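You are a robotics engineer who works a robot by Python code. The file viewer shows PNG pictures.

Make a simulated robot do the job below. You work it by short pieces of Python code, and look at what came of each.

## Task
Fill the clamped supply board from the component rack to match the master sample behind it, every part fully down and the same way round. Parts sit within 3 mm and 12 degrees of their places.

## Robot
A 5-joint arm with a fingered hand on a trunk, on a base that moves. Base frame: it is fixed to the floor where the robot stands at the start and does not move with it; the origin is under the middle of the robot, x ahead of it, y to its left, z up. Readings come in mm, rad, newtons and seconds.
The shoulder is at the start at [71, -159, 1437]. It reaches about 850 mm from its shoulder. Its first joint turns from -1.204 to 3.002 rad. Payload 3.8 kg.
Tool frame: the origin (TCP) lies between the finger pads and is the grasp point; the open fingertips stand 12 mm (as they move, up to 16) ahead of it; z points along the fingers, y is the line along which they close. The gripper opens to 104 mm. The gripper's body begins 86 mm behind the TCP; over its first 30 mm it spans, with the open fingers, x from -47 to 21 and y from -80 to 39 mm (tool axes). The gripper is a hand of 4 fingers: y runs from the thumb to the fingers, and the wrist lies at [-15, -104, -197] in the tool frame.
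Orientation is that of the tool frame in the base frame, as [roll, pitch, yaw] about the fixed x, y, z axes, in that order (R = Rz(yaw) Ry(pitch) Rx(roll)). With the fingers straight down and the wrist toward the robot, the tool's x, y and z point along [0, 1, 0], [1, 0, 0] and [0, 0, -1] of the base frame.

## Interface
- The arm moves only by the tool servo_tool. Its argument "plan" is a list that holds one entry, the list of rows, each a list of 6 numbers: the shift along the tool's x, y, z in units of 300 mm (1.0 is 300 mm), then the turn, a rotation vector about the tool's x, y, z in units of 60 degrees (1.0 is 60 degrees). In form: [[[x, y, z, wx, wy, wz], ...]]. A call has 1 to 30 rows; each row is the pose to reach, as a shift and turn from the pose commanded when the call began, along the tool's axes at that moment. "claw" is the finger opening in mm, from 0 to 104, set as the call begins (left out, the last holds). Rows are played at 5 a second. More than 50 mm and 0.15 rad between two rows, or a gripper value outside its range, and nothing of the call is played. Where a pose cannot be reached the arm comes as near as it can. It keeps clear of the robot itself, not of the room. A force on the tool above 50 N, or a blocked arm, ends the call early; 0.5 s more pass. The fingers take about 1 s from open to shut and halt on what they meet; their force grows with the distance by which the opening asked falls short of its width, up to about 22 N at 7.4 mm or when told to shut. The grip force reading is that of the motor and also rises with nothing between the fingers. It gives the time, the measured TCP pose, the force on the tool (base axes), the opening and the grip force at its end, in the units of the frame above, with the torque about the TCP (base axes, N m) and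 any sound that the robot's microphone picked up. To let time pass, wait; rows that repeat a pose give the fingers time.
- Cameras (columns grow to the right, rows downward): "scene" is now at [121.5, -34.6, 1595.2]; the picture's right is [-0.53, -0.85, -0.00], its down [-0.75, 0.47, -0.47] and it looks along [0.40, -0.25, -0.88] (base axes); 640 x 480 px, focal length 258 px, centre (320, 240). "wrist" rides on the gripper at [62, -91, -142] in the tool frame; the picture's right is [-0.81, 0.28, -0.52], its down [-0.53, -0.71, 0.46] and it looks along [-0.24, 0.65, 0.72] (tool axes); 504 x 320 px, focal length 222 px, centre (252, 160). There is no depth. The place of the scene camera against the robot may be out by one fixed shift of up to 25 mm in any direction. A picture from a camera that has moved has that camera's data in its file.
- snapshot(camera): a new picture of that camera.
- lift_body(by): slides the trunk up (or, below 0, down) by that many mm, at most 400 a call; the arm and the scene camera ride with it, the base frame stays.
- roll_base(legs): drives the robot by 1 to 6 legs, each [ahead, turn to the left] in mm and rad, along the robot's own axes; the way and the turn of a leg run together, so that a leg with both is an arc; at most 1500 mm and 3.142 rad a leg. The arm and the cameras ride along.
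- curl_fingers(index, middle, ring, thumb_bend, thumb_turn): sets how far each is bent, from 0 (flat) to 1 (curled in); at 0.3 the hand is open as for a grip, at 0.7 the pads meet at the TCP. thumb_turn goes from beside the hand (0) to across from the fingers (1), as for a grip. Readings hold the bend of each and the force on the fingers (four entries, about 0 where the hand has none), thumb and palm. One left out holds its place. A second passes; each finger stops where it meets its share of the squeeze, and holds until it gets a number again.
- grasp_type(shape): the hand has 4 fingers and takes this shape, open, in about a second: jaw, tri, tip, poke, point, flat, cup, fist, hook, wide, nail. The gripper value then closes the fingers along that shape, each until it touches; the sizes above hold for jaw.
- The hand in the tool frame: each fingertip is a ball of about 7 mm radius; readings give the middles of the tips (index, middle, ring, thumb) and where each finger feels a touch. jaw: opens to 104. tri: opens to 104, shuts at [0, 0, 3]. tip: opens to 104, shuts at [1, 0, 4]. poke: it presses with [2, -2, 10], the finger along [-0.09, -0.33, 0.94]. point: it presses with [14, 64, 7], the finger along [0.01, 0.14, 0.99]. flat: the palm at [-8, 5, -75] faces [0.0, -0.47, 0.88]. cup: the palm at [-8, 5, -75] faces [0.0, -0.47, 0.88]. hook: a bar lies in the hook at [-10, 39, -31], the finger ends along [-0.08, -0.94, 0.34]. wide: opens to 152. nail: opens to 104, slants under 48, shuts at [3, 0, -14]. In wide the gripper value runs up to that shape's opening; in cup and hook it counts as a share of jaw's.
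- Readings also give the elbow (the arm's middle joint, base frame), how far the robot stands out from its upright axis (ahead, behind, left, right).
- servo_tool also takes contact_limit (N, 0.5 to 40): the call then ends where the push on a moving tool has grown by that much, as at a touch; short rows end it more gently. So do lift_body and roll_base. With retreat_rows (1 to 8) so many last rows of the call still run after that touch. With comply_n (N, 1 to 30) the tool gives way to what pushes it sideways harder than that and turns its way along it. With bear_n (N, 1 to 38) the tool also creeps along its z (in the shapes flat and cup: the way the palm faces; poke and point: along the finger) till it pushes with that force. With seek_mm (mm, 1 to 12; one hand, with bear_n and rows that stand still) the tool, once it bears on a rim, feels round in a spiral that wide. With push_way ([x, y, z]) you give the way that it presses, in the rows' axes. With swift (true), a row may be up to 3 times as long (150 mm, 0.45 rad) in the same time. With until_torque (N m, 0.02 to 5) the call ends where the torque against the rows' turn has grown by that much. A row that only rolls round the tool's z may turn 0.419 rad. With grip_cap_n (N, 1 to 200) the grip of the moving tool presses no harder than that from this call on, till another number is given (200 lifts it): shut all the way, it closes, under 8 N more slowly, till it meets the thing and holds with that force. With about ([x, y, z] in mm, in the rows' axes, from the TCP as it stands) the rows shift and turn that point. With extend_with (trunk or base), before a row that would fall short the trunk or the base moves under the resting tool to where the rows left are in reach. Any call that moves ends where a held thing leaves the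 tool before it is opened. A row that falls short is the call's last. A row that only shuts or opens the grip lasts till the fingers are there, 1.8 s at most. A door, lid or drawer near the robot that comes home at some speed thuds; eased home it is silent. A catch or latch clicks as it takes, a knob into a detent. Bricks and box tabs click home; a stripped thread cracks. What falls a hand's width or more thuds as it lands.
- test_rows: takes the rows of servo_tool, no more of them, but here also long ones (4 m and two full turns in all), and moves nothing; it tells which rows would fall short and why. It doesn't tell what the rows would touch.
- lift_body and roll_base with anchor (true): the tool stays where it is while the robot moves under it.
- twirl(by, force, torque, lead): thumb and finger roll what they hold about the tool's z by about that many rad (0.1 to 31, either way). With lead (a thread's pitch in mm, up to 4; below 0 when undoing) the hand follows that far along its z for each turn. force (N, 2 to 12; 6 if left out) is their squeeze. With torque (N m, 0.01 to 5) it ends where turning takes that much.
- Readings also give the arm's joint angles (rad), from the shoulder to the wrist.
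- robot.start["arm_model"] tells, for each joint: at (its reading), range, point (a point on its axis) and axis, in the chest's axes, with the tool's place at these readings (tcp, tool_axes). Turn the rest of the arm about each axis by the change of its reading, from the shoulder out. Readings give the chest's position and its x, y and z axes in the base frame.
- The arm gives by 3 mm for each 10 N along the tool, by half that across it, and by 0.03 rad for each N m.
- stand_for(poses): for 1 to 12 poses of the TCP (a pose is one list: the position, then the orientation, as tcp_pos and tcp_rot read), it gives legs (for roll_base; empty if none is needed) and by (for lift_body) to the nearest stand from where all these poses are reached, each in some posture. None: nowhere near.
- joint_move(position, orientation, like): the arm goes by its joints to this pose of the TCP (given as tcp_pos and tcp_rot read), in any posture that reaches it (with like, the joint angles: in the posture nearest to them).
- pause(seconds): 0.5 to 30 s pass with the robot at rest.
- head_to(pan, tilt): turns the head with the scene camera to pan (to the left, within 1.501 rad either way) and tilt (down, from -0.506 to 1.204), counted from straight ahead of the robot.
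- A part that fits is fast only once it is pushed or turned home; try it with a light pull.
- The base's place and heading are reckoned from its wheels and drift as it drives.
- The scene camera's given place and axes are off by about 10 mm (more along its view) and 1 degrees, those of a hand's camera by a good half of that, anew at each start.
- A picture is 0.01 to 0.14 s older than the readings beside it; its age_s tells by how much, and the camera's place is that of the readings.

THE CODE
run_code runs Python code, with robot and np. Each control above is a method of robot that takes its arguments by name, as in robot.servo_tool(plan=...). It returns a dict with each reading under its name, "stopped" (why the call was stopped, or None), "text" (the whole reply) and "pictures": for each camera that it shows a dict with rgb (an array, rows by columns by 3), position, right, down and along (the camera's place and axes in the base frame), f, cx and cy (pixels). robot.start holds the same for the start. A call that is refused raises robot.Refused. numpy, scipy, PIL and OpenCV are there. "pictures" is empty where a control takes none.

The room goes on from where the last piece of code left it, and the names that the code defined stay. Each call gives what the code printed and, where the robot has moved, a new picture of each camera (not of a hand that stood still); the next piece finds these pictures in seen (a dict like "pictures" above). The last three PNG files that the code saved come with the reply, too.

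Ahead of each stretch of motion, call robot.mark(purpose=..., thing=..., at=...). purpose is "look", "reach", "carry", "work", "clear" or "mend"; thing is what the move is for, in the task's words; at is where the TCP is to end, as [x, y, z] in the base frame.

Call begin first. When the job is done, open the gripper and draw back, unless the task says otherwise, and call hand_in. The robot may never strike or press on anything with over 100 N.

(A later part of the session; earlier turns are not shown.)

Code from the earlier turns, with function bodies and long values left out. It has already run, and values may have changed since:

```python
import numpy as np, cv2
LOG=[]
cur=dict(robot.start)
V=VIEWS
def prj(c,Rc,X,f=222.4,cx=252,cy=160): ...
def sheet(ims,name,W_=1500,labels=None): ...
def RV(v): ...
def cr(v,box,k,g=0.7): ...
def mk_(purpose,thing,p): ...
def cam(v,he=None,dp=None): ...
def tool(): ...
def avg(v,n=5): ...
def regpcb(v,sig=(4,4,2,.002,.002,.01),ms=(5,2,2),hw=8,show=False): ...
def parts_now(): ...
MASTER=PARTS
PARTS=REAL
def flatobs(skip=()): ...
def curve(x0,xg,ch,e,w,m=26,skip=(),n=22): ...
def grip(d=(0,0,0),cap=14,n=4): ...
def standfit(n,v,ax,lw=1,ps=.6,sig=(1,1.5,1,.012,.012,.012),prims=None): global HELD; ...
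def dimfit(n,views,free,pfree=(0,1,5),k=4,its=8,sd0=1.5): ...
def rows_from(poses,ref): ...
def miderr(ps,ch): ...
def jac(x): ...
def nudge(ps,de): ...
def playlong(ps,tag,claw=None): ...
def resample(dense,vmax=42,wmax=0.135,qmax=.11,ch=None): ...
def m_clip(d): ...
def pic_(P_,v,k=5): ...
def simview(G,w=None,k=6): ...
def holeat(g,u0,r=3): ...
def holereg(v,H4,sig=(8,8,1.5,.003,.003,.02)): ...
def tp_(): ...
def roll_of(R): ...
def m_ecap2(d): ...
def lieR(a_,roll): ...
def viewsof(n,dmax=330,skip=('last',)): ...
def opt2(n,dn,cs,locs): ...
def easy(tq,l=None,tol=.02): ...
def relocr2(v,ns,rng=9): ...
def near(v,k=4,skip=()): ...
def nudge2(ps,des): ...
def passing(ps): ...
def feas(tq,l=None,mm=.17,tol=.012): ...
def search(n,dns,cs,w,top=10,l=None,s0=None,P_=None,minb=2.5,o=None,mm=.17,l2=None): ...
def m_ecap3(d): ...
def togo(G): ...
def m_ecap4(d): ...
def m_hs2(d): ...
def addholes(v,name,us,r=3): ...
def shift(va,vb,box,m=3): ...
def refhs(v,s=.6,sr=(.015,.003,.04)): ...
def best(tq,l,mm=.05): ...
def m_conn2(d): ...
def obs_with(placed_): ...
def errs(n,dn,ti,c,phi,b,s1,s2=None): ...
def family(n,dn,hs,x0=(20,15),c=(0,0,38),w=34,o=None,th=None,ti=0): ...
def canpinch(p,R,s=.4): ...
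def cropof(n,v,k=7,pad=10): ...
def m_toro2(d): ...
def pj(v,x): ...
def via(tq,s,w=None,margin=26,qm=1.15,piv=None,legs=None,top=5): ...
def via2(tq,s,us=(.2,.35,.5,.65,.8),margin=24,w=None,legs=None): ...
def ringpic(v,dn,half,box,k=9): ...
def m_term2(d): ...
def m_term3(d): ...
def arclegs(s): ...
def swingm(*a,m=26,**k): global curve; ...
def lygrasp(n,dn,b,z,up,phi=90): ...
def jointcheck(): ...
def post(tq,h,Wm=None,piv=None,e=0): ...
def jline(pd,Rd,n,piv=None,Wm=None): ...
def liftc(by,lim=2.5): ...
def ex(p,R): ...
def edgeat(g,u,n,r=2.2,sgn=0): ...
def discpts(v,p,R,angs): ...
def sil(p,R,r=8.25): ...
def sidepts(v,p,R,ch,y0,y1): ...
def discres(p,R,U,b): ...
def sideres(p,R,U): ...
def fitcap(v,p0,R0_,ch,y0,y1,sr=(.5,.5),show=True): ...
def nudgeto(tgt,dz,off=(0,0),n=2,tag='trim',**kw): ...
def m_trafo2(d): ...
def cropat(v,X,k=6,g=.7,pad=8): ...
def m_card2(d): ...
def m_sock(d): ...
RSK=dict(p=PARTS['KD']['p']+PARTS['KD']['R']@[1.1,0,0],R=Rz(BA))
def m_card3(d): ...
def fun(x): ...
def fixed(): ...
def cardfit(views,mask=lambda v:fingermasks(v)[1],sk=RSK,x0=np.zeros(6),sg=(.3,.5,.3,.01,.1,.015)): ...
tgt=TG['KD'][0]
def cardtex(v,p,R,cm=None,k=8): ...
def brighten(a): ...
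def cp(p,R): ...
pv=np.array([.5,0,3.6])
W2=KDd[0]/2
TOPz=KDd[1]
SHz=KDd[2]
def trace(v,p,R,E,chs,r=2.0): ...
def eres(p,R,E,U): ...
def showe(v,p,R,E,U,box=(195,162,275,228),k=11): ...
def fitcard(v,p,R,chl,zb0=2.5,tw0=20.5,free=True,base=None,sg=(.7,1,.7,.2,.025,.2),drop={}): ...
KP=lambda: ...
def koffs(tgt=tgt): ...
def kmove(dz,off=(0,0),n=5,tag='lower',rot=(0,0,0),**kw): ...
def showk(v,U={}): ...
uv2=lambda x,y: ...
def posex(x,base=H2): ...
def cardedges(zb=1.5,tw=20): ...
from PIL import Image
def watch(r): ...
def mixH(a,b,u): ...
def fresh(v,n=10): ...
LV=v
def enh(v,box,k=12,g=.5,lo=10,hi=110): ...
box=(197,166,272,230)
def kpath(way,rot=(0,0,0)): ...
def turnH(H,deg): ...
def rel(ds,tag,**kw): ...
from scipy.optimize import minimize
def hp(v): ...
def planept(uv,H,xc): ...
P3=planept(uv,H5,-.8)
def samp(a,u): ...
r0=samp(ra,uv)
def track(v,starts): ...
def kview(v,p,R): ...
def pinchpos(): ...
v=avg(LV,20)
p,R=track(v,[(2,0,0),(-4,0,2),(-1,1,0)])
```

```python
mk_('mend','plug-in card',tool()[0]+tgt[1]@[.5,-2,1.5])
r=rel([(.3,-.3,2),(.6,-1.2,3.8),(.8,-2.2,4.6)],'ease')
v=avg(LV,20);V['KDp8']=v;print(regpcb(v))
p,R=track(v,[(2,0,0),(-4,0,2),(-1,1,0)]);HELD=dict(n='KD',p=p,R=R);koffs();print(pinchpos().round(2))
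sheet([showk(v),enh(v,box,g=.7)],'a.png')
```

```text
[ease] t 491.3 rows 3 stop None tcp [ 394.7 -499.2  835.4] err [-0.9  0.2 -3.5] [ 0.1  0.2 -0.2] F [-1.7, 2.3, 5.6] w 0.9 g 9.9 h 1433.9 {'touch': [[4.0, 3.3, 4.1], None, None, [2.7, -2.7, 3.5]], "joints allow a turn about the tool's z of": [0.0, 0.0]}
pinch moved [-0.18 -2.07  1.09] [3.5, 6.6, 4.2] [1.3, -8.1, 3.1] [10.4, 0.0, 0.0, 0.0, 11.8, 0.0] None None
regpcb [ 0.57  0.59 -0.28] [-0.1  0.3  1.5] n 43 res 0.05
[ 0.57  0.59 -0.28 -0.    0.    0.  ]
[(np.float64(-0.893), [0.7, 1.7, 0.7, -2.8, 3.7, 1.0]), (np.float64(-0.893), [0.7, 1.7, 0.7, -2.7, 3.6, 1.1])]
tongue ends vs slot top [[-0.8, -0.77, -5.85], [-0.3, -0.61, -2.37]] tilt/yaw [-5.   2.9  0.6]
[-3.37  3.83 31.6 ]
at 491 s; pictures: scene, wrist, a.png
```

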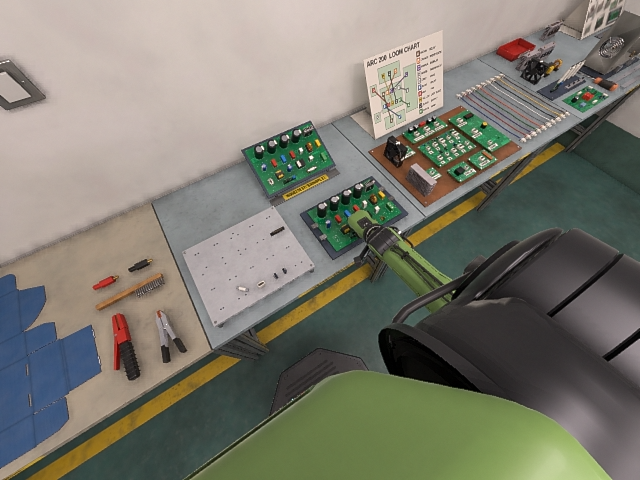

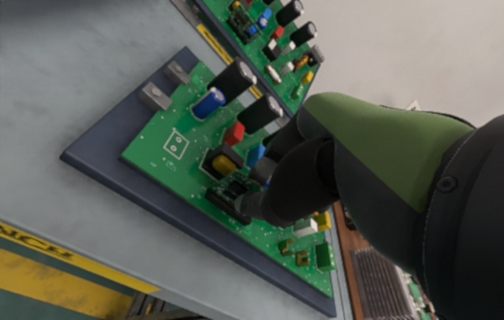

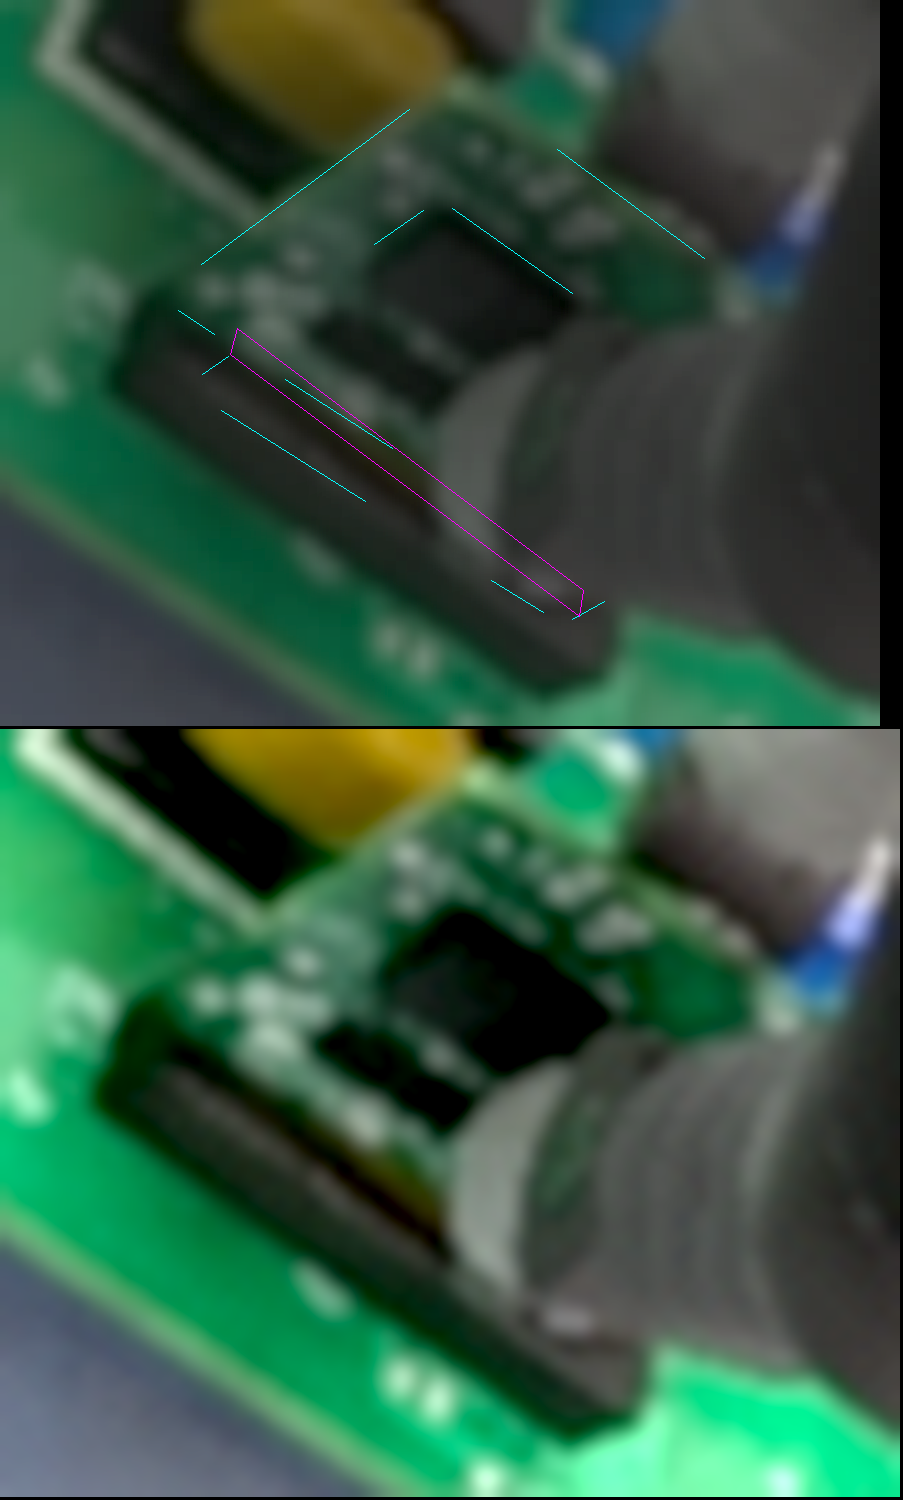

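```python
mk_('mend','plug-in card',tool()[0]+tgt[1]@[0,-2,1.5])
r=rel([(-.3,-.3,1.8),(-.6,-.9,3.2),(-.6,-1.4,3.8)],'ease')
v=avg(LV,20);V['KDp9']=v;print(regpcb(v))
p,R=track(v,[(2,0,0),(-4,0,2),(-1,1,0)]);HELD=dict(n='KD',p=p,R=R);koffs();print(pinchpos().round(2))
sheet([showk(v),enh(v,box,g=.7)],'a.png')
```

```text
[ease] t 492.1 rows 3 stop None tcp [ 394.7 -499.6  835.7] err [ 0.   0.2 -3.2] [ 0.2  0.2 -0.1] F [0.2, 3.7, 0.3] w 0.8 g 9.8 h 1434.4 {'touch': [[3.0, 3.5, 3.8], None, None, [2.6, -2.8, 4.5]], "joints allow a turn about the tool's z of": [0.0, 0.0]}
pinch moved [-0.62 -1.23  0.6 ] [3.5, 6.6, 4.2] [2.5, -8.1, 2.7] [10.2, 0.0, 0.0, 0.1, 10.7, 0.0] None None
regpcb [ 0.31 -0.62  0.39] [-0.4  0.2  3.8] n 45 res 0.07
[ 0.31 -0.62  0.39 -0.    0.    0.  ]
[(np.float64(-0.889), [0.6, 2.3, -0.1, -1.4, 3.0, 0.8]), (np.float64(-0.889), [0.6, 2.3, -0.1, -1.4, 3.0, 0.8])]
tongue ends vs slot top [[-0.53, -0.83, -5.26], [-0.19, -0.76, -2.82]] tilt/yaw [-3.5  2.4  0.4]
[-3.26  2.39 32.62]
at 492 s; pictures: scene, wrist, a.png
```

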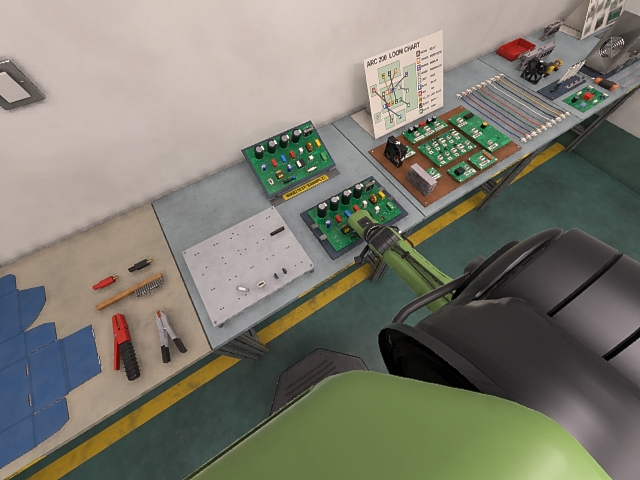

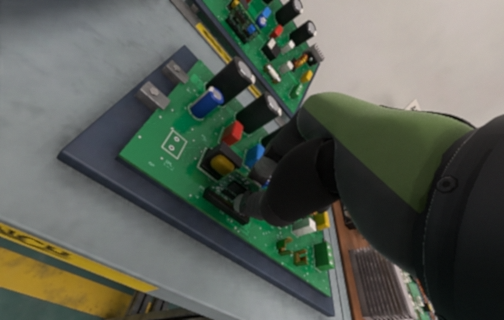

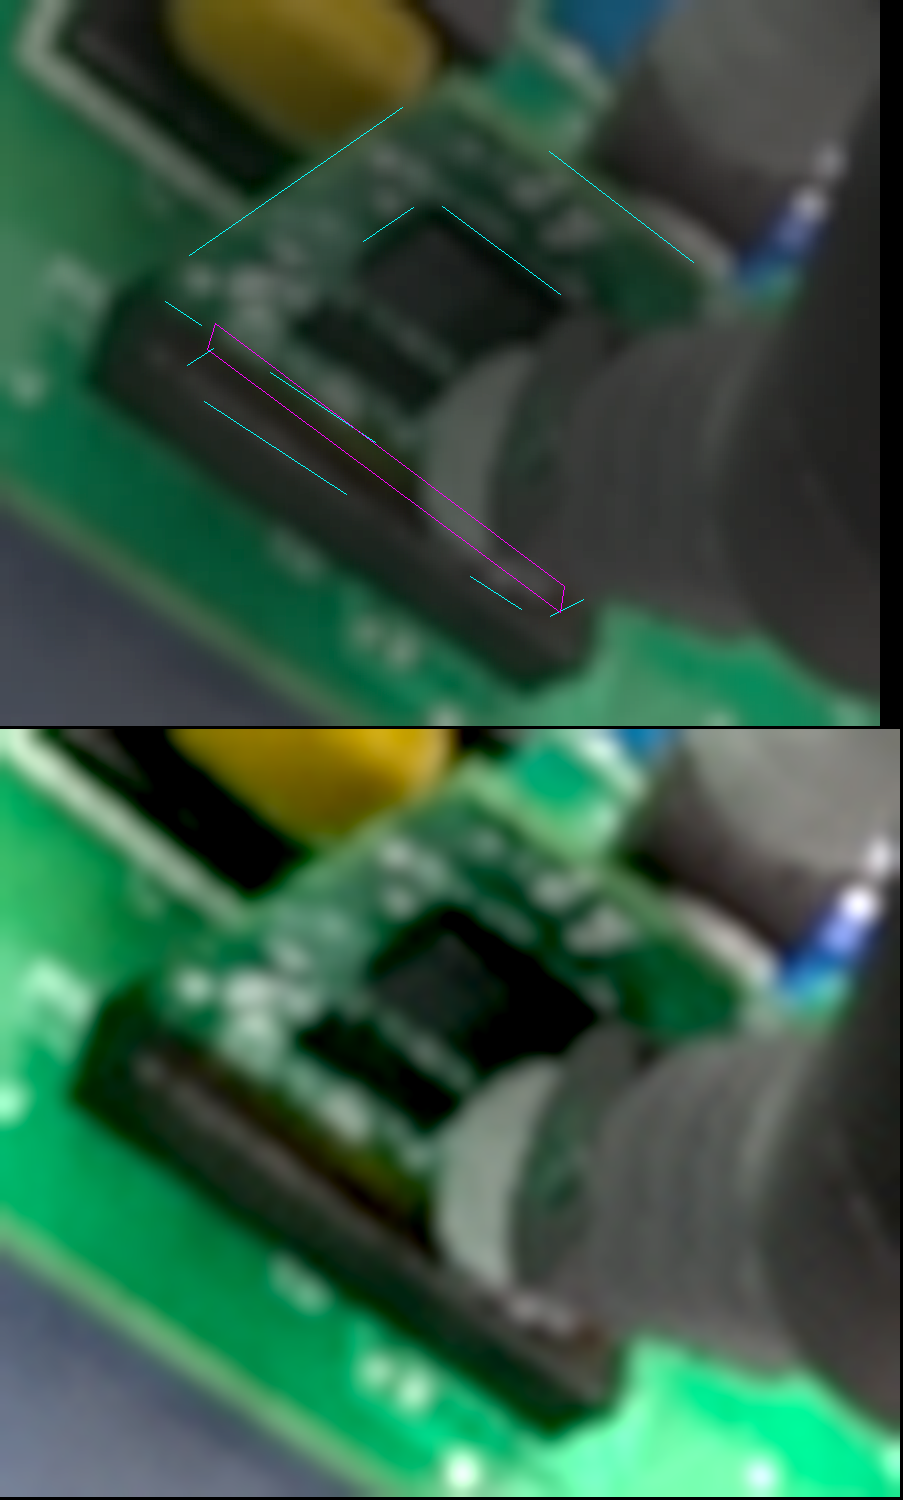

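```python
mk_('work','plug-in card',tool()[0]+[0,0,-2.5])
r=rel([(0,0,-.01),(0,0,-.5),(0,0,-3),(-.2,.2,-5.5),(-.4,.4,-8),(-.6,.6,-10.5),(-.8,.8,-13),(-.9,1,-15)],'press',contact_limit=19,grip_cap_n=22)
print(r['text'][:900])
v=avg(LV,20);V['KDp10']=v;print(regpcb(v))
p,R=track(v,[(2,0,0),(-4,0,2),(-1,1,0)]);HELD=dict(n='KD',p=p,R=R);koffs();print(pinchpos().round(2))
sheet([showk(v),enh(v,box,g=.7)],'a.png')
```

```text
[press] t 494.3 rows 8 stop stopped in row 8: the force on the tool changed by as much as was asked; the commanded pose now lies on the row's line, as far along as the tool got tcp [ 396.  -497.4  834.6] err [ 1.4  1.5 13.4] [-0.1 -0.6  0.1] F [-0.6, 1.4, 4.0] w 1.2 g 21.5 h 1435.2 {'touch': [[0.6, 2.1, 3.3], None, None, [1.7, -3.5, 2.7]], "joints allow a turn about the tool's z of": [0.0, 0.0], 'stopped in row 8': "the force on the tool changed by as much as was asked; the commanded pose now lies on the row's line, as far along as the tool got"}
pinch moved [ 0.41  2.57 -1.54] [1.9, 7.2, 4.6] [-0.1, -6.5, 1.9] [22.9, 0.0, 0.0, 0.0, 23.8, 0.0] stopped in row 8: the force on the tool changed by as much as was asked; the commanded pose now lies on the row's line, as far along as the tool got None
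time_s: 494.3
tcp_pos: [396.8, -496.9, 834.3]
tcp_rot: [2.933, 0.254, 1.404]
contact_force: [-0.6, 1.4, 4.0]
ft_torque: [0.0, -0.03, -0.03]
gripper_width: 1.2
grip_force: 21.5
shape: tip
bend: [0.7, 1.0, 1.0, 0.69, 1.0]
finger forces: [22.9, 0.0, 0.0, 0.0, 23.8, 0.0]
fingertips: [[1.9, 7.2, 4.6], [-9.6, -1.8, -58.4], [-24.5, -4.4, -65.2], [-0.1, -6.5, 1.9]]
touch: [[0.6, 2.1, 3.3], -, -, [1.7, -3.5, 2.7]]
joint angles: [-0.192, 0.428, 0.0, 1.396, 0.0, -0.382, 0.225]
elbow: [9.4, -389.2, 1125.5]
joints allow a turn about the tool's z of: [0.0, 0.0]
trunk travel left (down, up): [-887.0, 53.0]
robot x, y, heading: [-1.2, -73.3, -0.096]
stands out: [463.0, 272.0, 309.0, 412.0]
chest position: [-2.2, -75.1, 1435.2]
chest axes: [[0.9957, -0.093, 0.0009], [0.093, 0.9957, -0.0009], [-0.0009, 0.001, 1.0]]
head pan, tilt: [-0.56, 1.079]
stopped in row 8: the force on the tool changed by as much a
regpcb [ 0.93  0.3  -0.27] [-0.3  0.4 -1.1] n 44 res 0.06
[ 0.93  0.3  -0.27 -0.    0.   -0.  ]
[(np.float64(-0.893), [0.6, 0.4, 1.5, -3.1, 7.3, 1.4]), (np.float64(-0.893), [0.7, 0.4, 1.5, -3.1, 7.3, 1.3])]
tongue ends vs slot top [[-1.38, -0.73, -5.95], [-0.48, -0.56, -2.37]] tilt/yaw [-5.2  6.1  1. ]
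[-2.09  5.2  30.8 ]
at 494 s; pictures: scene, wrist, a.png
```

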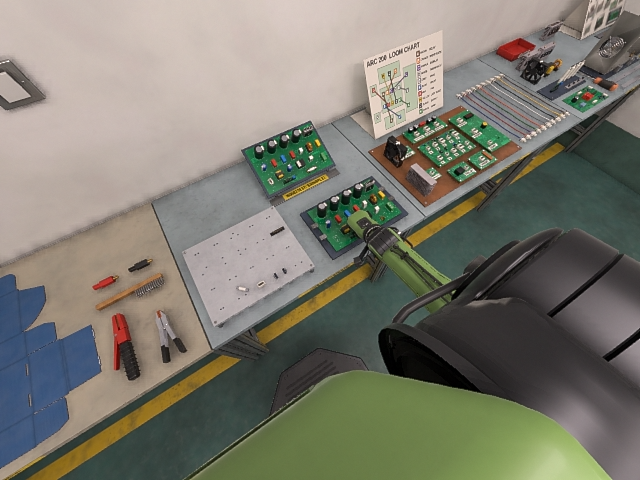

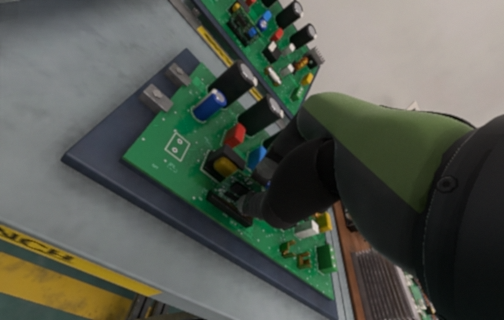

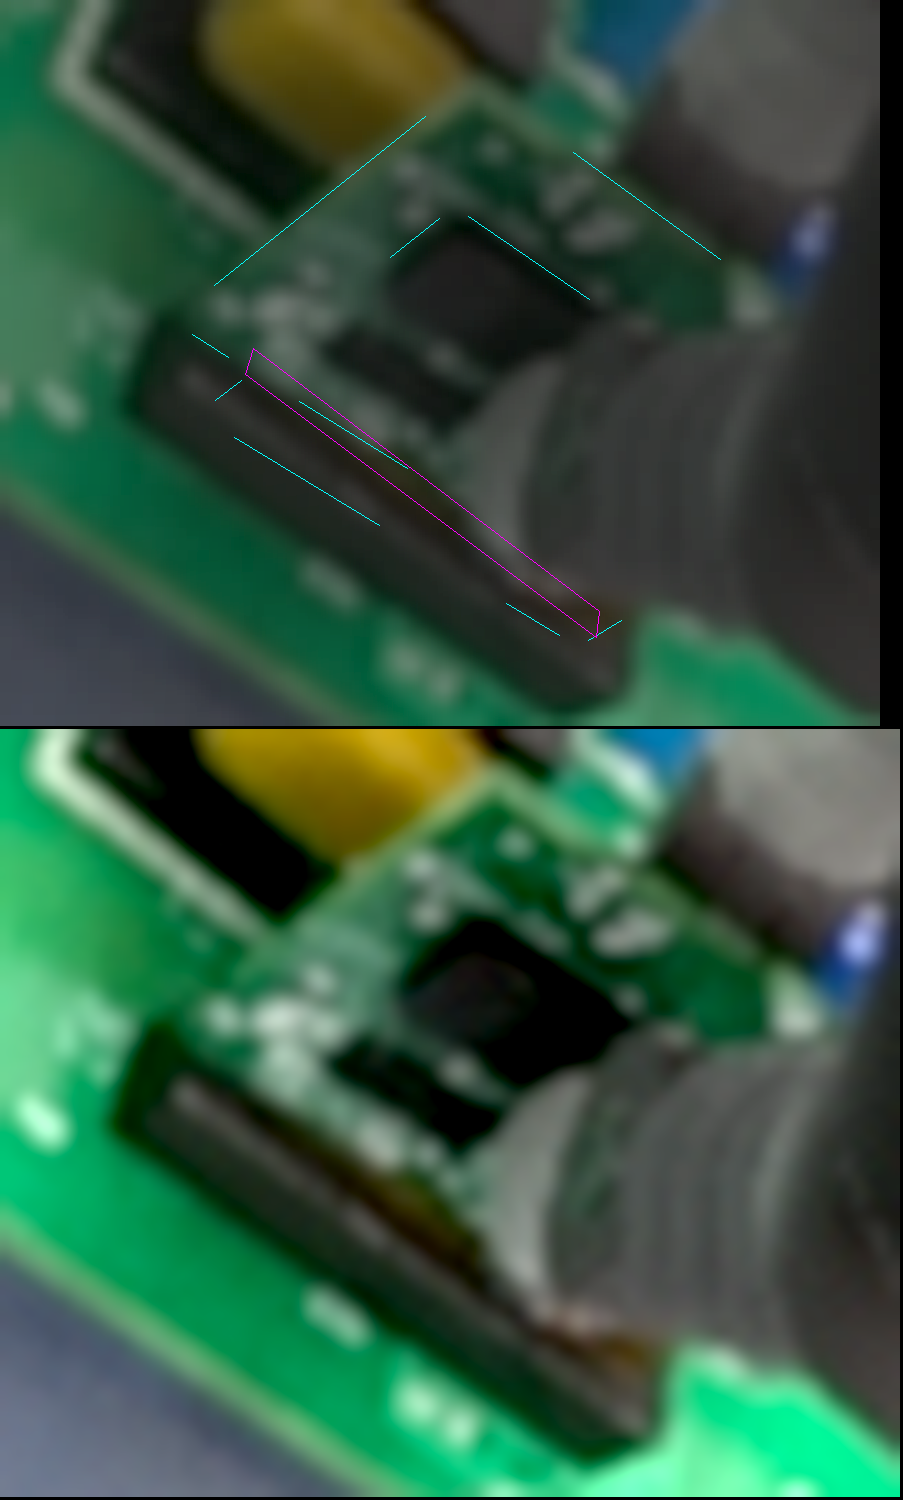

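```python
pk,Rk=parts_now();PARTS['KD'].update(p=pk.copy(),R=Rk.copy());HELD=None
pt,Rt=tool();P0=pt+Rt@pv
goal=tgt[1]@[0,-7,23]
mk_('mend','plug-in card',pt+goal)
r=rel([(0,0,2),(0,0,3),(0,-1,9),(0,-4,18),(0,-7,23)],'release',claw=15,grip_cap_n=200)
v=avg(LV,20);V['KDr']=v;print(regpcb(v));print(pinchpos())
sheet([cr(v,(180,160,270,240),10,.7),enh(v,(180,160,270,240),k=10,g=.7)],'a.png')
```

```text
[release] t 495.8 rows 5 stop None tcp [ 395.7 -506.4  854.5] err [-0.5 -2.3 -2.8] [ 0. -0.  0.] F [-0.2, -0.1, -0.4] w 16.3 g 0.0 h 1433.9 {"joints allow a turn about the tool's z of": [0.0, 0.0]}
pinch moved [-0.3  -9.32 20.17] [-0.2, 14.9, 4.7] [-1.0, -16.1, 3.6] [0.0, 0.1, 0.1, 0.1, 0.1, 0.0] None None
regpcb [ 0.25  0.18 -0.1 ] [-0.4  0.1  0.8] n 47 res 0.09
[ 0.25  0.18 -0.1  -0.    0.    0.  ]
[-2.08 -3.88 50.9 ]
at 496 s; pictures: scene, wrist, a.png
```

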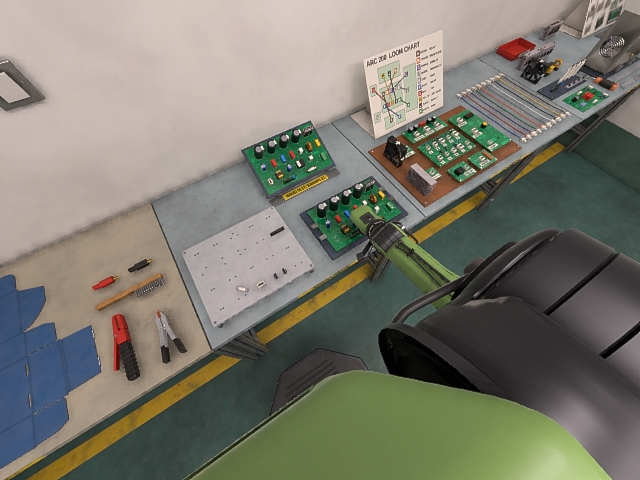

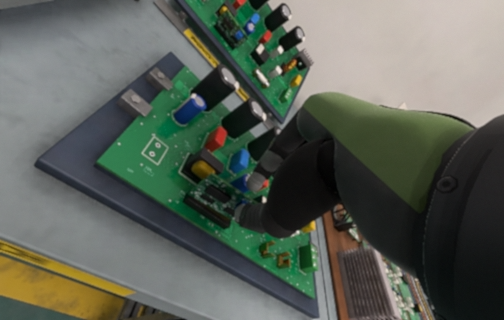

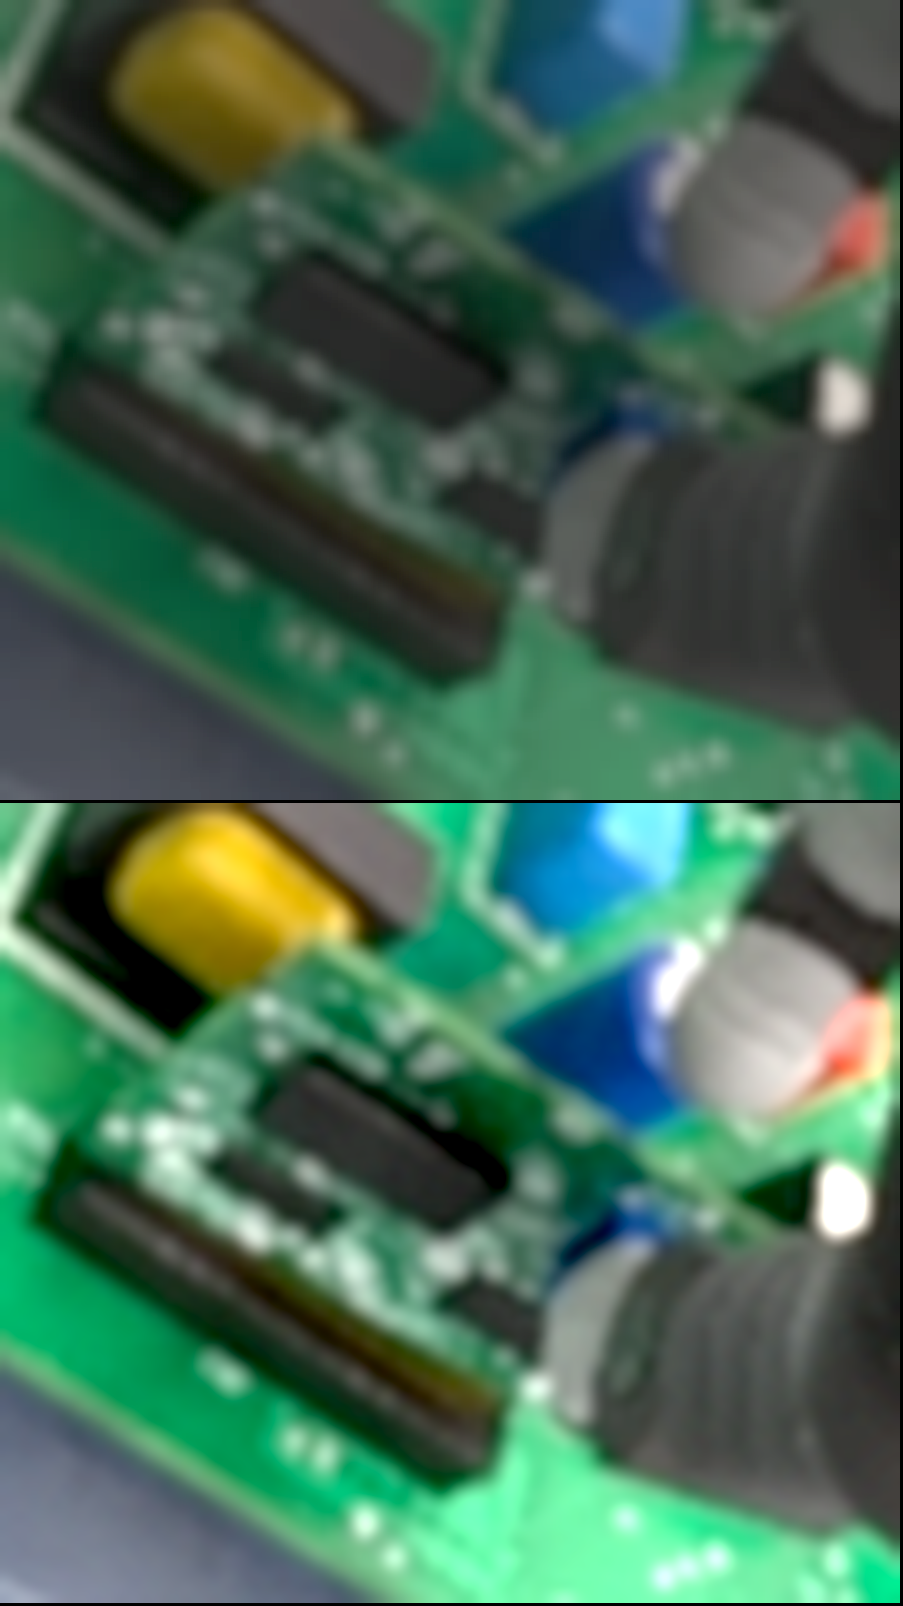

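```python
def trackw(v,starts,prior=.0):
    a=hp(v);c,Rc=cam(v);res=[]
    def pose(x):
        Q=tgt[1]@RV(np.radians(x[3:]));return tgt[0]+tgt[1]@np.r_[x[:2],8.5+x[2]]-Q@[0,0,2.3],Q
    def f(x):
        p,R=pose(x);s=samp(a,prj(c,Rc,P3@R.T+p));return -np.corrcoef(s,r0)[0,1]+.01*((x[0]/.5)**2+((x[1]+.4)/.8)**2+(x[5]/1)**2)
    for s0 in starts:o=minimize(f,np.array(s0,float),method='Powell',options=dict(xtol=.01,ftol=1e-5));res.append((o.fun,o.x))
    res.sort(key=lambda t:t[0]);print([(round(float(a_),3),b_.round(1).tolist()) for a_,b_ in res[:3]]);p,R=pose(res[0][1])
    print('ends',[(tgt[1].T@(p+R@np.array([0,y,2.3])-tgt[0])-[0,y,8.5]).round(2).tolist() for y in(20,-20)],'top',[(tgt[1].T@(p+R@np.array([0,y,TOPz])-tgt[0])).round(2).tolist() for y in(0,-8)]);return p,R
def outl(v,p,R,box=(180,160,270,240),k=10,col=(255,0,255)):
    im=enh(v,box,k=k,g=.7).copy();c,Rc=cam(v)
    X=np.array([[-.8,20.2,2.3],[-.8,20.2,SHz],[-.8,W2,SHz],[-.8,W2,TOPz],[-.8,-W2,TOPz],[-.8,-W2,SHz],[-.8,-20.2,SHz],[-.8,-20.2,2.3]])@R.T+p
    cv2.polylines(im,[((prj(c,Rc,X)-box[:2])*k).astype(np.int32)],True,col,1)
    X=np.array([[a*1.3,b*20.5,8.5] for a,b in((1,1),(1,-1),(-1,-1),(-1,1))])@tgt[1].T+tgt[0]
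    cv2.polylines(im,[((prj(c,Rc,X)-box[:2])*k).astype(np.int32)],True,(255,255,0),1);return im
pk,Rk=trackw(V['KDr'],[(0,-.5,-4,-5,0,0),(0,-.5,-4,-5,4,0),(0,-.5,-4,-5,-4,0),(0,-.5,-3,-8,0,0)])
sheet([outl(V['KDr'],pk,Rk)],'a.png');pt,Rt=tool();print(tgt[1].T@Rt,pinchpos())
```

```text
[(-0.815, [-0.2, -1.1, -5.1, -5.4, 6.5, 0.4]), (-0.815, [-0.2, -1.1, -5.1, -5.4, 6.5, 0.4]), (-0.815, [-0.2, -1.1, -5.1, -5.5, 6.4, 0.4])]
ends [[-0.41, -1.15, -7.0], [0.05, -0.97, -3.23]] top [[4.26, 2.7, 42.58], [4.35, -5.26, 43.33]]
[[ 0.09  0.98  0.19]
 [ 0.96 -0.03 -0.27]
 [-0.26  0.21 -0.94]] [-2.08 -3.88 50.9 ]
at 496 s; pictures: a.png
```

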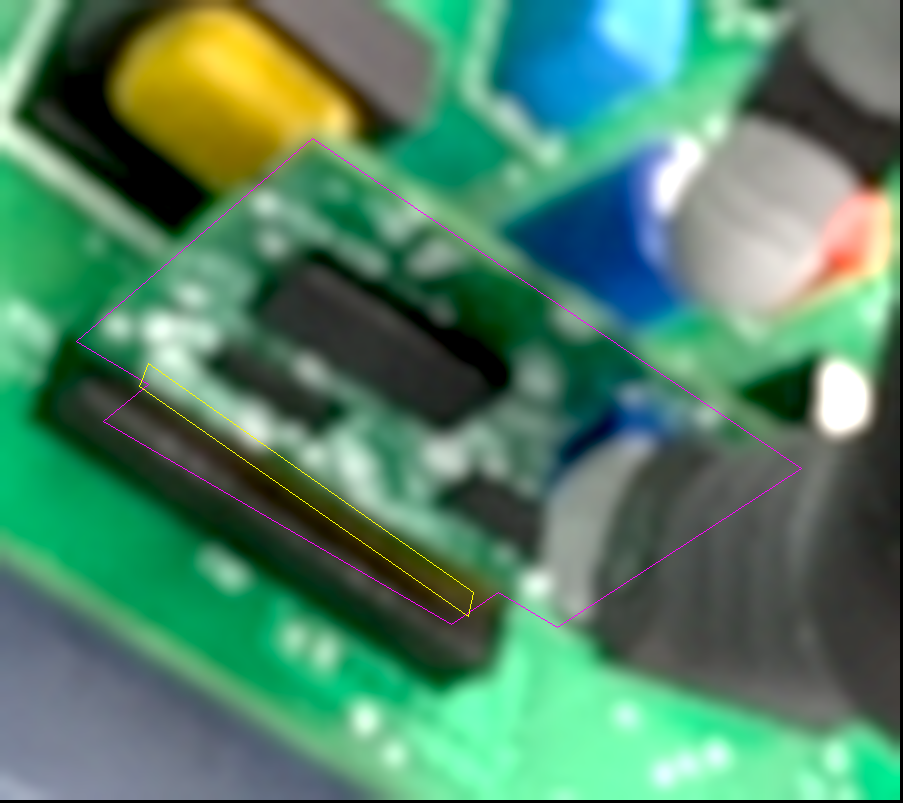

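```python
def ab(Ps,tag,**kw):
    P0=pinchpos();return rel([np.array(p_,float)-P0 for p_ in Ps],tag,**kw)
mk_('work','plug-in card',tgt[0]+tgt[1]@[0,-6,42])
r=ab([(-.8,-3.7,49.5),(-.3,-3.5,48.5),(-.3,-3.5,47.5),(-.4,-3.6,46),(-.5,-4.2,44),(-.6,-5.4,42),(-.7,-6.6,40),(-.8,-7.8,38),(-.9,-8.8,36),(-1,-9.3,34)],'push',claw=0,contact_limit=11)
v=avg(LV,20);V['KDq']=v;print(regpcb(v));print(pinchpos(),cur['touch'])
pk,Rk=trackw(v,[(0,-.5,-4,-5,0,0),(0,-.5,-6,0,0,0),(0,-.5,-4,4,0,0)])
sheet([outl(v,pk,Rk),cr(v,(180,160,270,240),10,.7)],'a.png')
```

```text
[push] t 497.7 rows 10 stop stopped in row 7: the force on the tool changed by as much as was asked; the commanded pose now lies on the row's line, as far along as the tool got tcp [ 398.3 -506.4  853.9] err [ 1.7  5.3 16.3] [ 0.1 -0.5  0.2] F [1.0, -0.6, 3.5] w 0.2 g 4.7 h 1434.5 {'touch': [[1.9, 1.4, 6.8], None, None, [-0.7, -6.9, 10.3]], "joints allow a turn about the tool's z of": [0.0, 0.0], 'stopped in row 7': "the force on the tool changed by as much as was asked; the commanded pose now lies on the row's line, as far along as the tool got"}
pinch moved [ 2.35  0.06 -0.57] [1.6, 5.1, 4.1] [-1.3, -5.0, 2.0] [4.0, 0.0, 0.0, 0.0, 5.2, 0.1] stopped in row 7: the force on the tool changed by as much as was asked; the commanded pose now lies on the row's line, as far along as the tool got None
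regpcb [ 0.49  0.52 -0.18] [-0.2  0.2  2.6] n 53 res 0.09
[ 0.49  0.52 -0.18 -0.    0.    0.  ]
[ 0.95 -2.98 50.16] [[1.9, 1.4, 6.8], None, None, [-0.7, -6.9, 10.3]]
[(-0.792, [-0.2, -1.2, -5.1, -5.3, 8.8, 0.5]), (-0.792, [-0.2, -1.2, -5.1, -5.3, 8.8, 0.5]), (-0.792, [-0.2, -1.2, -5.1, -5.3, 8.8, 0.5])]
ends [[-0.54, -1.26, -6.93], [0.07, -1.09, -3.24]] top [[5.78, 2.53, 42.41], [5.9, -5.44, 43.14]]
at 498 s; pictures: scene, wrist, a.png
```

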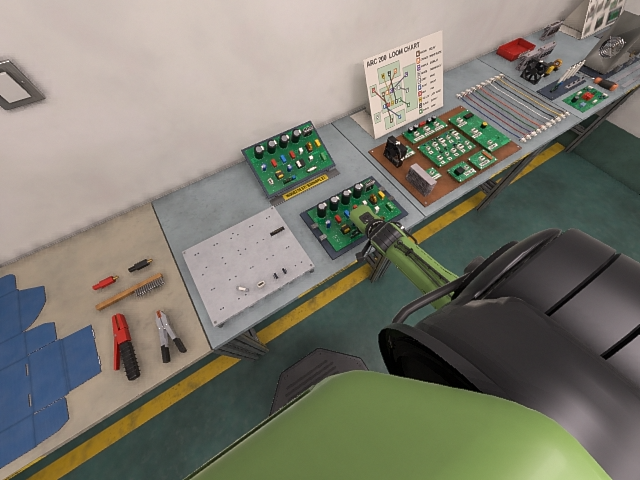

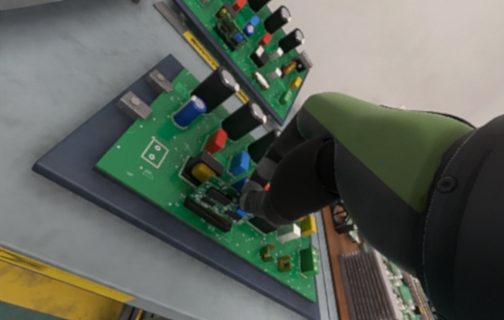

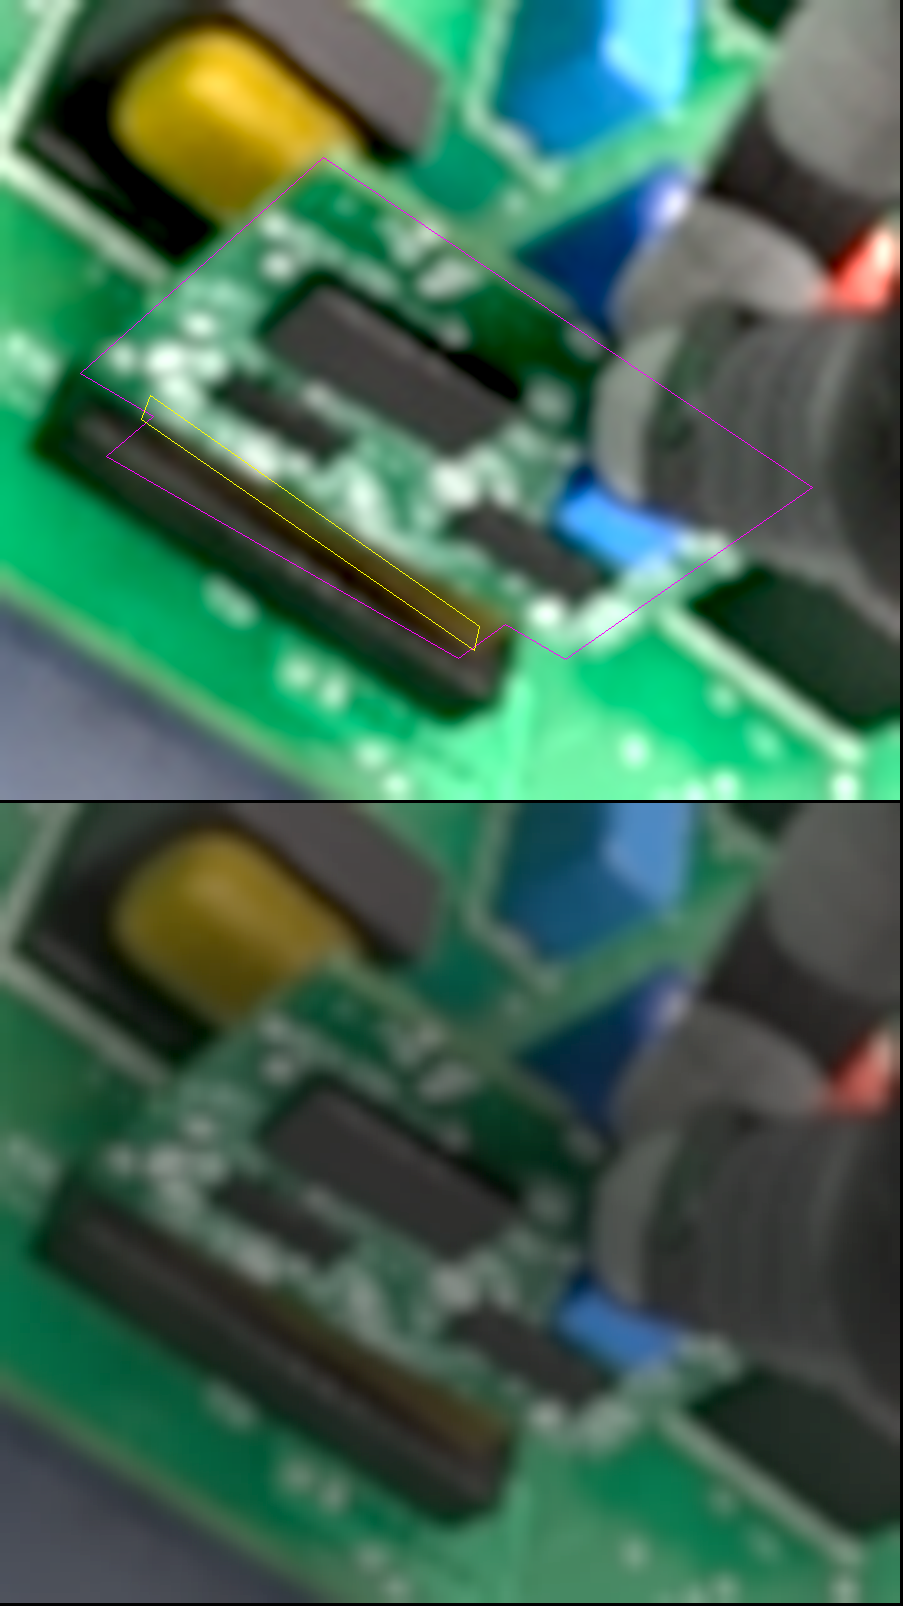

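```python
print(RSK if not isinstance(RSK,dict) else {k:RSK[k] for k in RSK})
print(MASTER.keys() if isinstance(MASTER,dict) else type(MASTER))
print([k for k in V])
ims=[enh(V[k],(185,150,285,240),k=9,g=.7,hi=150) for k in['KDh','KDd']]
sheet(ims,'a.png')
```

```text
{'p': array([ 564.42, -286.3 ,  826.1 ]), 'R': array([[ 1.  ,  0.09,  0.  ],
       [-0.09,  1.  ,  0.  ],
       [ 0.  ,  0.  ,  1.  ]])}
dict_keys(['C1', 'C2', 'C3', 'C4', 'HS', 'EA', 'EB', 'R1', 'R2', 'FB', 'FY', 'W1', 'W2', 'TO', 'TR', 'CN', 'RL', 'TB', 'KD', 'FU'])
['s0', 'w0', 'b1', 'm1', 'b2', 'r1', 'r2', 'r3', 'r4', 'last', 'FBh', 'FBd', 'FBd2', 'FBg', 'FBp', 'FBc', 'FYh', 'FYg0', 'FYd', 'FYg', 'FYa', 'FYp', 'RBh', 'RBd', 'RBg', 'RBl', 'RBp', 'RLh', 'RLd', 'RLg', 'RLl', 'RLp', 'WAh', 'WAd', 'WAg', 'WAl', 'WAm', 'WAp0', 'WAp', 'WAc', 'RAh', 'RAd', 'RAg', 'RAp0', 'RAp', 'RAs', 'RAc', 'WBh', 'WBd0', 'WBs', 'WBd', 'WBg', 'WBp0', 'WBp', 'WBc', 'E1h', 'E1d', 'E1g', 'E1p0', 'E1p', 'E1c', 'CCh', 'CCd', 'CCg', 'CCp0', 'CCp', 'CCc', 'HSh', 'HSd0', 'HSd', 'HSg', 'HSl', 'HSp0', 'HSp', 'HSc', 'CDh', 'CDd', 'CDg', 'CDp0', 'CDp', 'CDc', 'CBh', 'CBd', 'CBg', 'CBp0', 'CBp', 'CBc', 'CAh0', 'CAh', 'CAd', 'CAg', 'CAp0', 'CAp', 'CAc', 'TOh', 'TOd', 'TOg', 'TOv', 'TOp0', 'TOp', 'TOs', 'TOc', 'TBh0', 'TBh', 'TBd', 'TBg', 'TBl', 'TBf', 'TBv', 'TBp0', 'TBp', 'TBs', 'TBc', 'E2h0', 'E2h', 'E2d', 'E2g', 'E2l', 'E2t', 'E2v', 'E2p0', 'E2p', 'E2s', 'E2c', 'TRh', 'TRd', 'TRg', 'TRp0', 'TRp', 'TRs', 'TRc', 'KDh', 'KDd', 'KDg', 'KDl', 'KDv', 'KDp0', 'KDt', 'KDu', 'KDs', 'KDv2', 'KDp1', 'KDp2', 'KDp3', 'KDp4', 'KDp5', 'KDp6', 'KDp7', 'KDp8', 'KDp9', 'KDp10', 'KDr', 'KDq']
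at 498 s; pictures: a.png
```

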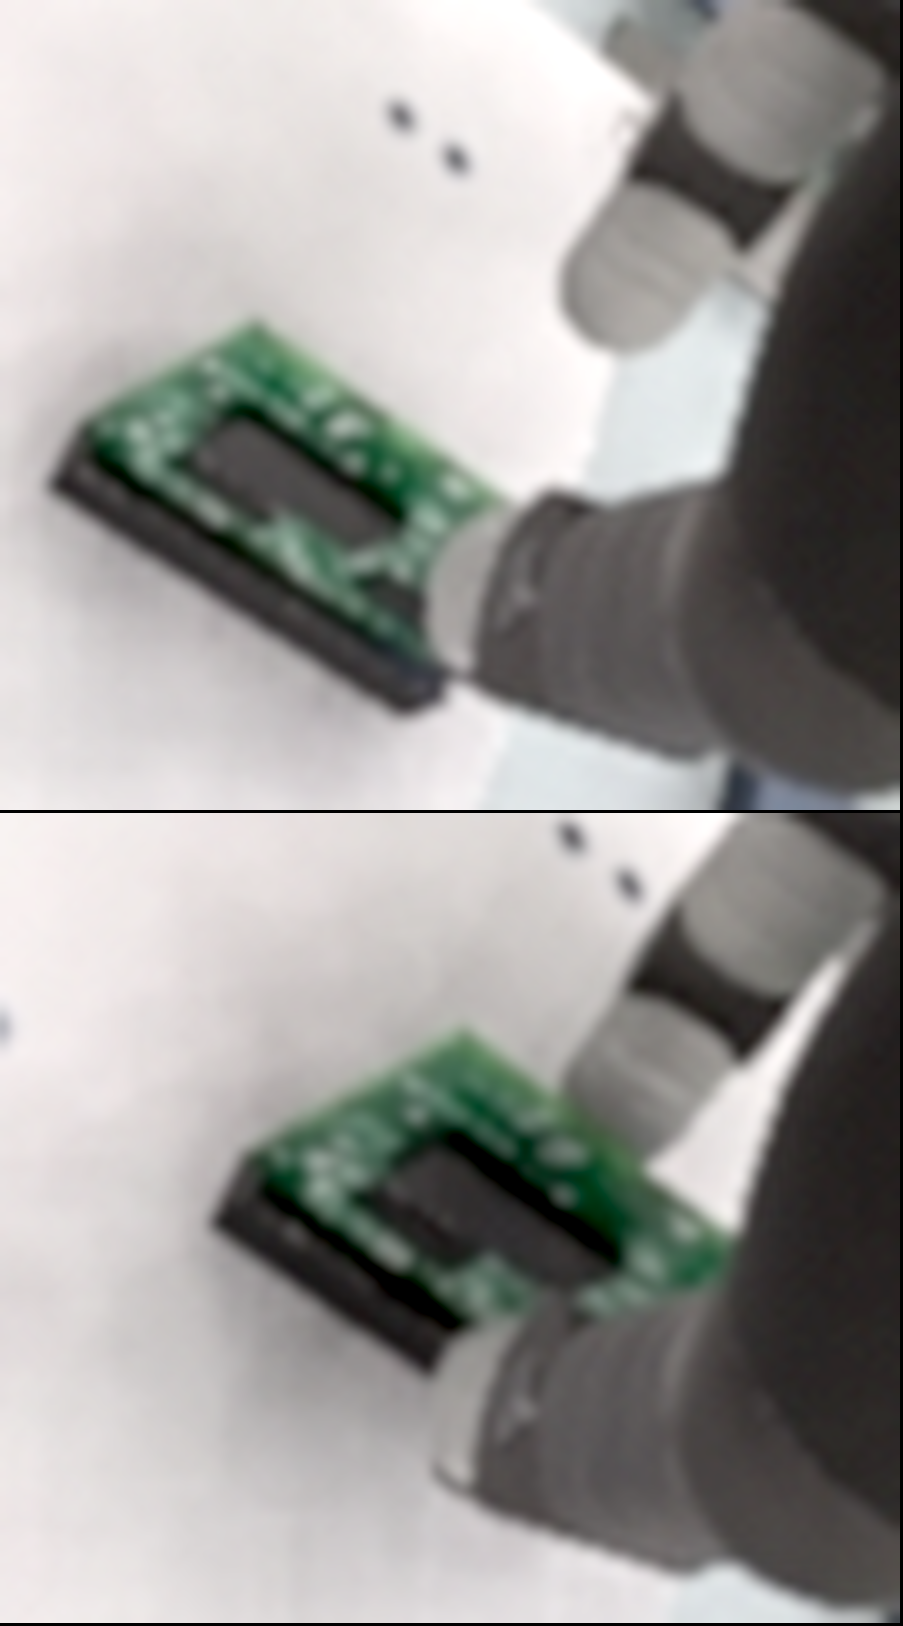

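```python
t0=tgt
tgt=(RSK['p'],RSK['R'])
for k in['KDh','KDd']:
    print(k,end=' ');trackw(V[k],[(0,0,-6,0,0,0),(0,0,-6,0,4,0),(0,0,-6,0,-4,0)])
tgt=t0
L=[]
for k,v in V.items():
    if k.startswith('KDp') and k not in('KDp0','KDp1') or k in('KDr','KDq') or v['rgb'].shape[1]!=504:continue
    try:c,Rc=cam(v)
    except Exception as e:continue
    X=tgt[0]+[0,0,8.5];u=prj(c,Rc,X);d=X-c
    if 30<u[0]<470 and 25<u[1]<295 and d@v['along']>0:
        dl=tgt[1].T@d;L.append((abs(np.degrees(np.arctan2(dl[0],-dl[2]))),k,round(float(d@v['along'])),np.degrees(np.arctan2(dl[1],-dl[2])).round(),u.round().tolist()))
L.sort();print([(round(a),)+tuple(b) for a,*b in L[:40]])
```

```text
KDh [(-0.717, [0.1, -0.4, -7.7, -0.3, -0.6, -0.0]), (-0.717, [0.0, -0.4, -7.7, -0.4, -0.6, -0.0]), (-0.717, [0.1, -0.4, -7.7, -0.3, -0.7, -0.0])]
ends [[0.06, -0.39, -7.81], [0.05, -0.39, -7.57]] top [[-0.38, -0.15, 40.43], [-0.38, -8.15, 40.48]]
KDd [(-0.78, [-0.0, -0.5, -8.1, 0.4, 0.7, 0.2]), (-0.78, [-0.0, -0.5, -8.1, 0.4, 0.7, 0.2]), (-0.78, [-0.0, -0.5, -8.1, 0.4, 0.7, 0.2])]
ends [[-0.08, -0.53, -7.95], [0.05, -0.53, -8.21]] top [[0.5, -0.78, 40.04], [0.53, -8.78, 39.99]]
[(0, 'WBc', 192, np.float64(38.0), [119.0, 280.0]), (1, 'b2', 205, np.float64(-28.0), [131.0, 215.0]), (1, 'FBd2', 239, np.float64(-56.0), [452.0, 140.0]), (1, 'FBd', 238, np.float64(-56.0), [452.0, 137.0]), (2, 'WBp', 174, np.float64(38.0), [100.0, 272.0]), (2, 'FBg', 239, np.float64(-56.0), [448.0, 137.0]), (2, 'FBh', 260, np.float64(-52.0), [437.0, 155.0]), (5, 'WBp0', 222, np.float64(32.0), [131.0, 265.0]), (5, 'FYg', 346, np.float64(-64.0), [135.0, 133.0]), (6, 'FYd', 347, np.float64(-64.0), [135.0, 133.0]), (6, 'RBp', 159, np.float64(37.0), [139.0, 289.0]), (6, 'FYg0', 382, np.float64(-61.0), [154.0, 143.0]), (6, 'FYh',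 382, np.float64(-61.0), [154.0, 143.0]), (6, 'E1c', 230, np.float64(-39.0), [356.0, 193.0]), (6, 'E1p0', 269, np.float64(-34.0), [341.0, 213.0]), (8, 'E1p', 223, np.float64(-43.0), [351.0, 176.0]), (10, 'r1', 337, np.float64(-50.0), [277.0, 276.0]), (11, 'WAp0', 336, np.float64(49.0), [198.0, 144.0]), (12, 'FBp', 128, np.float64(-63.0), [173.0, 294.0]), (15, 'CCp0', 245, np.float64(44.0), [144.0, 65.0]), (16, 'TRc', 187, np.float64(-9.0), [252.0, 261.0]), (16, 'CCp', 213, np.float64(49.0), [153.0, 37.0]), (17, 'CCc', 240, np.float64(45.0), [142.0, 65.0]), (18, 'TRp0', 188, np.float64(-12.0), [254.0, 250.0]), (19, 'TRp', 173, np.float64(-14.0), [258.0, 257.0]), (21, 'TRs', 168, np.float64(-15.0), [261.0, 252.0]), (21, 'RLp', 227, np.float64(50.0), [230.0, 122.0]), (24, 'w0', 329, np.float64(2.0), [165.0, 191.0]), (28, 'WAc', 260, np.float64(56.0), [227.0, 100.0]), (29, 'KDv2', 228, np.float64(-29.0), [200.0, 221.0]), (30, 'E2v', 233, np.float64(-23.0), [305.0, 205.0]), (31, 'KDv', 234, np.float64(-26.0), [190.0, 223.0]), (35, 'WAp', 246, np.float64(59.0), [238.0, 92.0]), (35, 'E2c', 215, np.float64(-27.0), [295.0, 190.0]), (35, 'KDp0', 205, np.float64(-35.0), [228.0, 209.0]), (36, 'E2p0', 211, np.float64(-26.0), [289.0, 183.0]), (37, 'E2p', 208, np.float64(-26.0), [289.0, 182.0]), (38, 'E2s', 203, np.float64(-27.0), [288.0, 177.0]), (39, 'last', 201, np.float64(-34.0), [212.0, 213.0]), (40, 'KDp1', 203, np.float64(-37.0), [227.0, 209.0])]
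at 498 s; pictures: none, as the robot has not moved
```

```python
def rect(v,O,Rr,z,xr=(-9,9),yr=(-30,30),k=15,lo=10,hi=120):
    c,Rc=cam(v);ys=np.arange(yr[1],yr[0],-1/k);xs=np.arange(xr[1],xr[0],-1/k);Y,X=np.meshgrid(ys,xs)
    P=np.c_[X.ravel(),Y.ravel(),np.full(X.size,z)]@Rr.T+O;u=prj(c,Rc,P).astype(np.float32)-.5
    a=cv2.remap(v['rgb'].astype(np.float32),u[:,0].reshape(X.shape),u[:,1].reshape(X.shape),cv2.INTER_LANCZOS4)
    return (np.clip((a-lo)/(hi-lo),0,1)**.7*255).astype(np.uint8)
ims=[]
for k in['WBc','WBp','b2','RBp','TRc','TRp','TRs','KDp1']:
    im=rect(V[k],tgt[0],tgt[1],8.5).copy();cv2.putText(im,k,(5,20),0,.6,(255,255,0),1)
    for y in(-20.5,0,20.5):cv2.line(im,(int((30-y)*15),0),(int((30-y)*15),30),(255,0,255),1)
    ims.append(im)
Image.fromarray(np.vstack(ims)).save('a.png')
```

```text
at 498 s; pictures: none, as the robot has not moved
```

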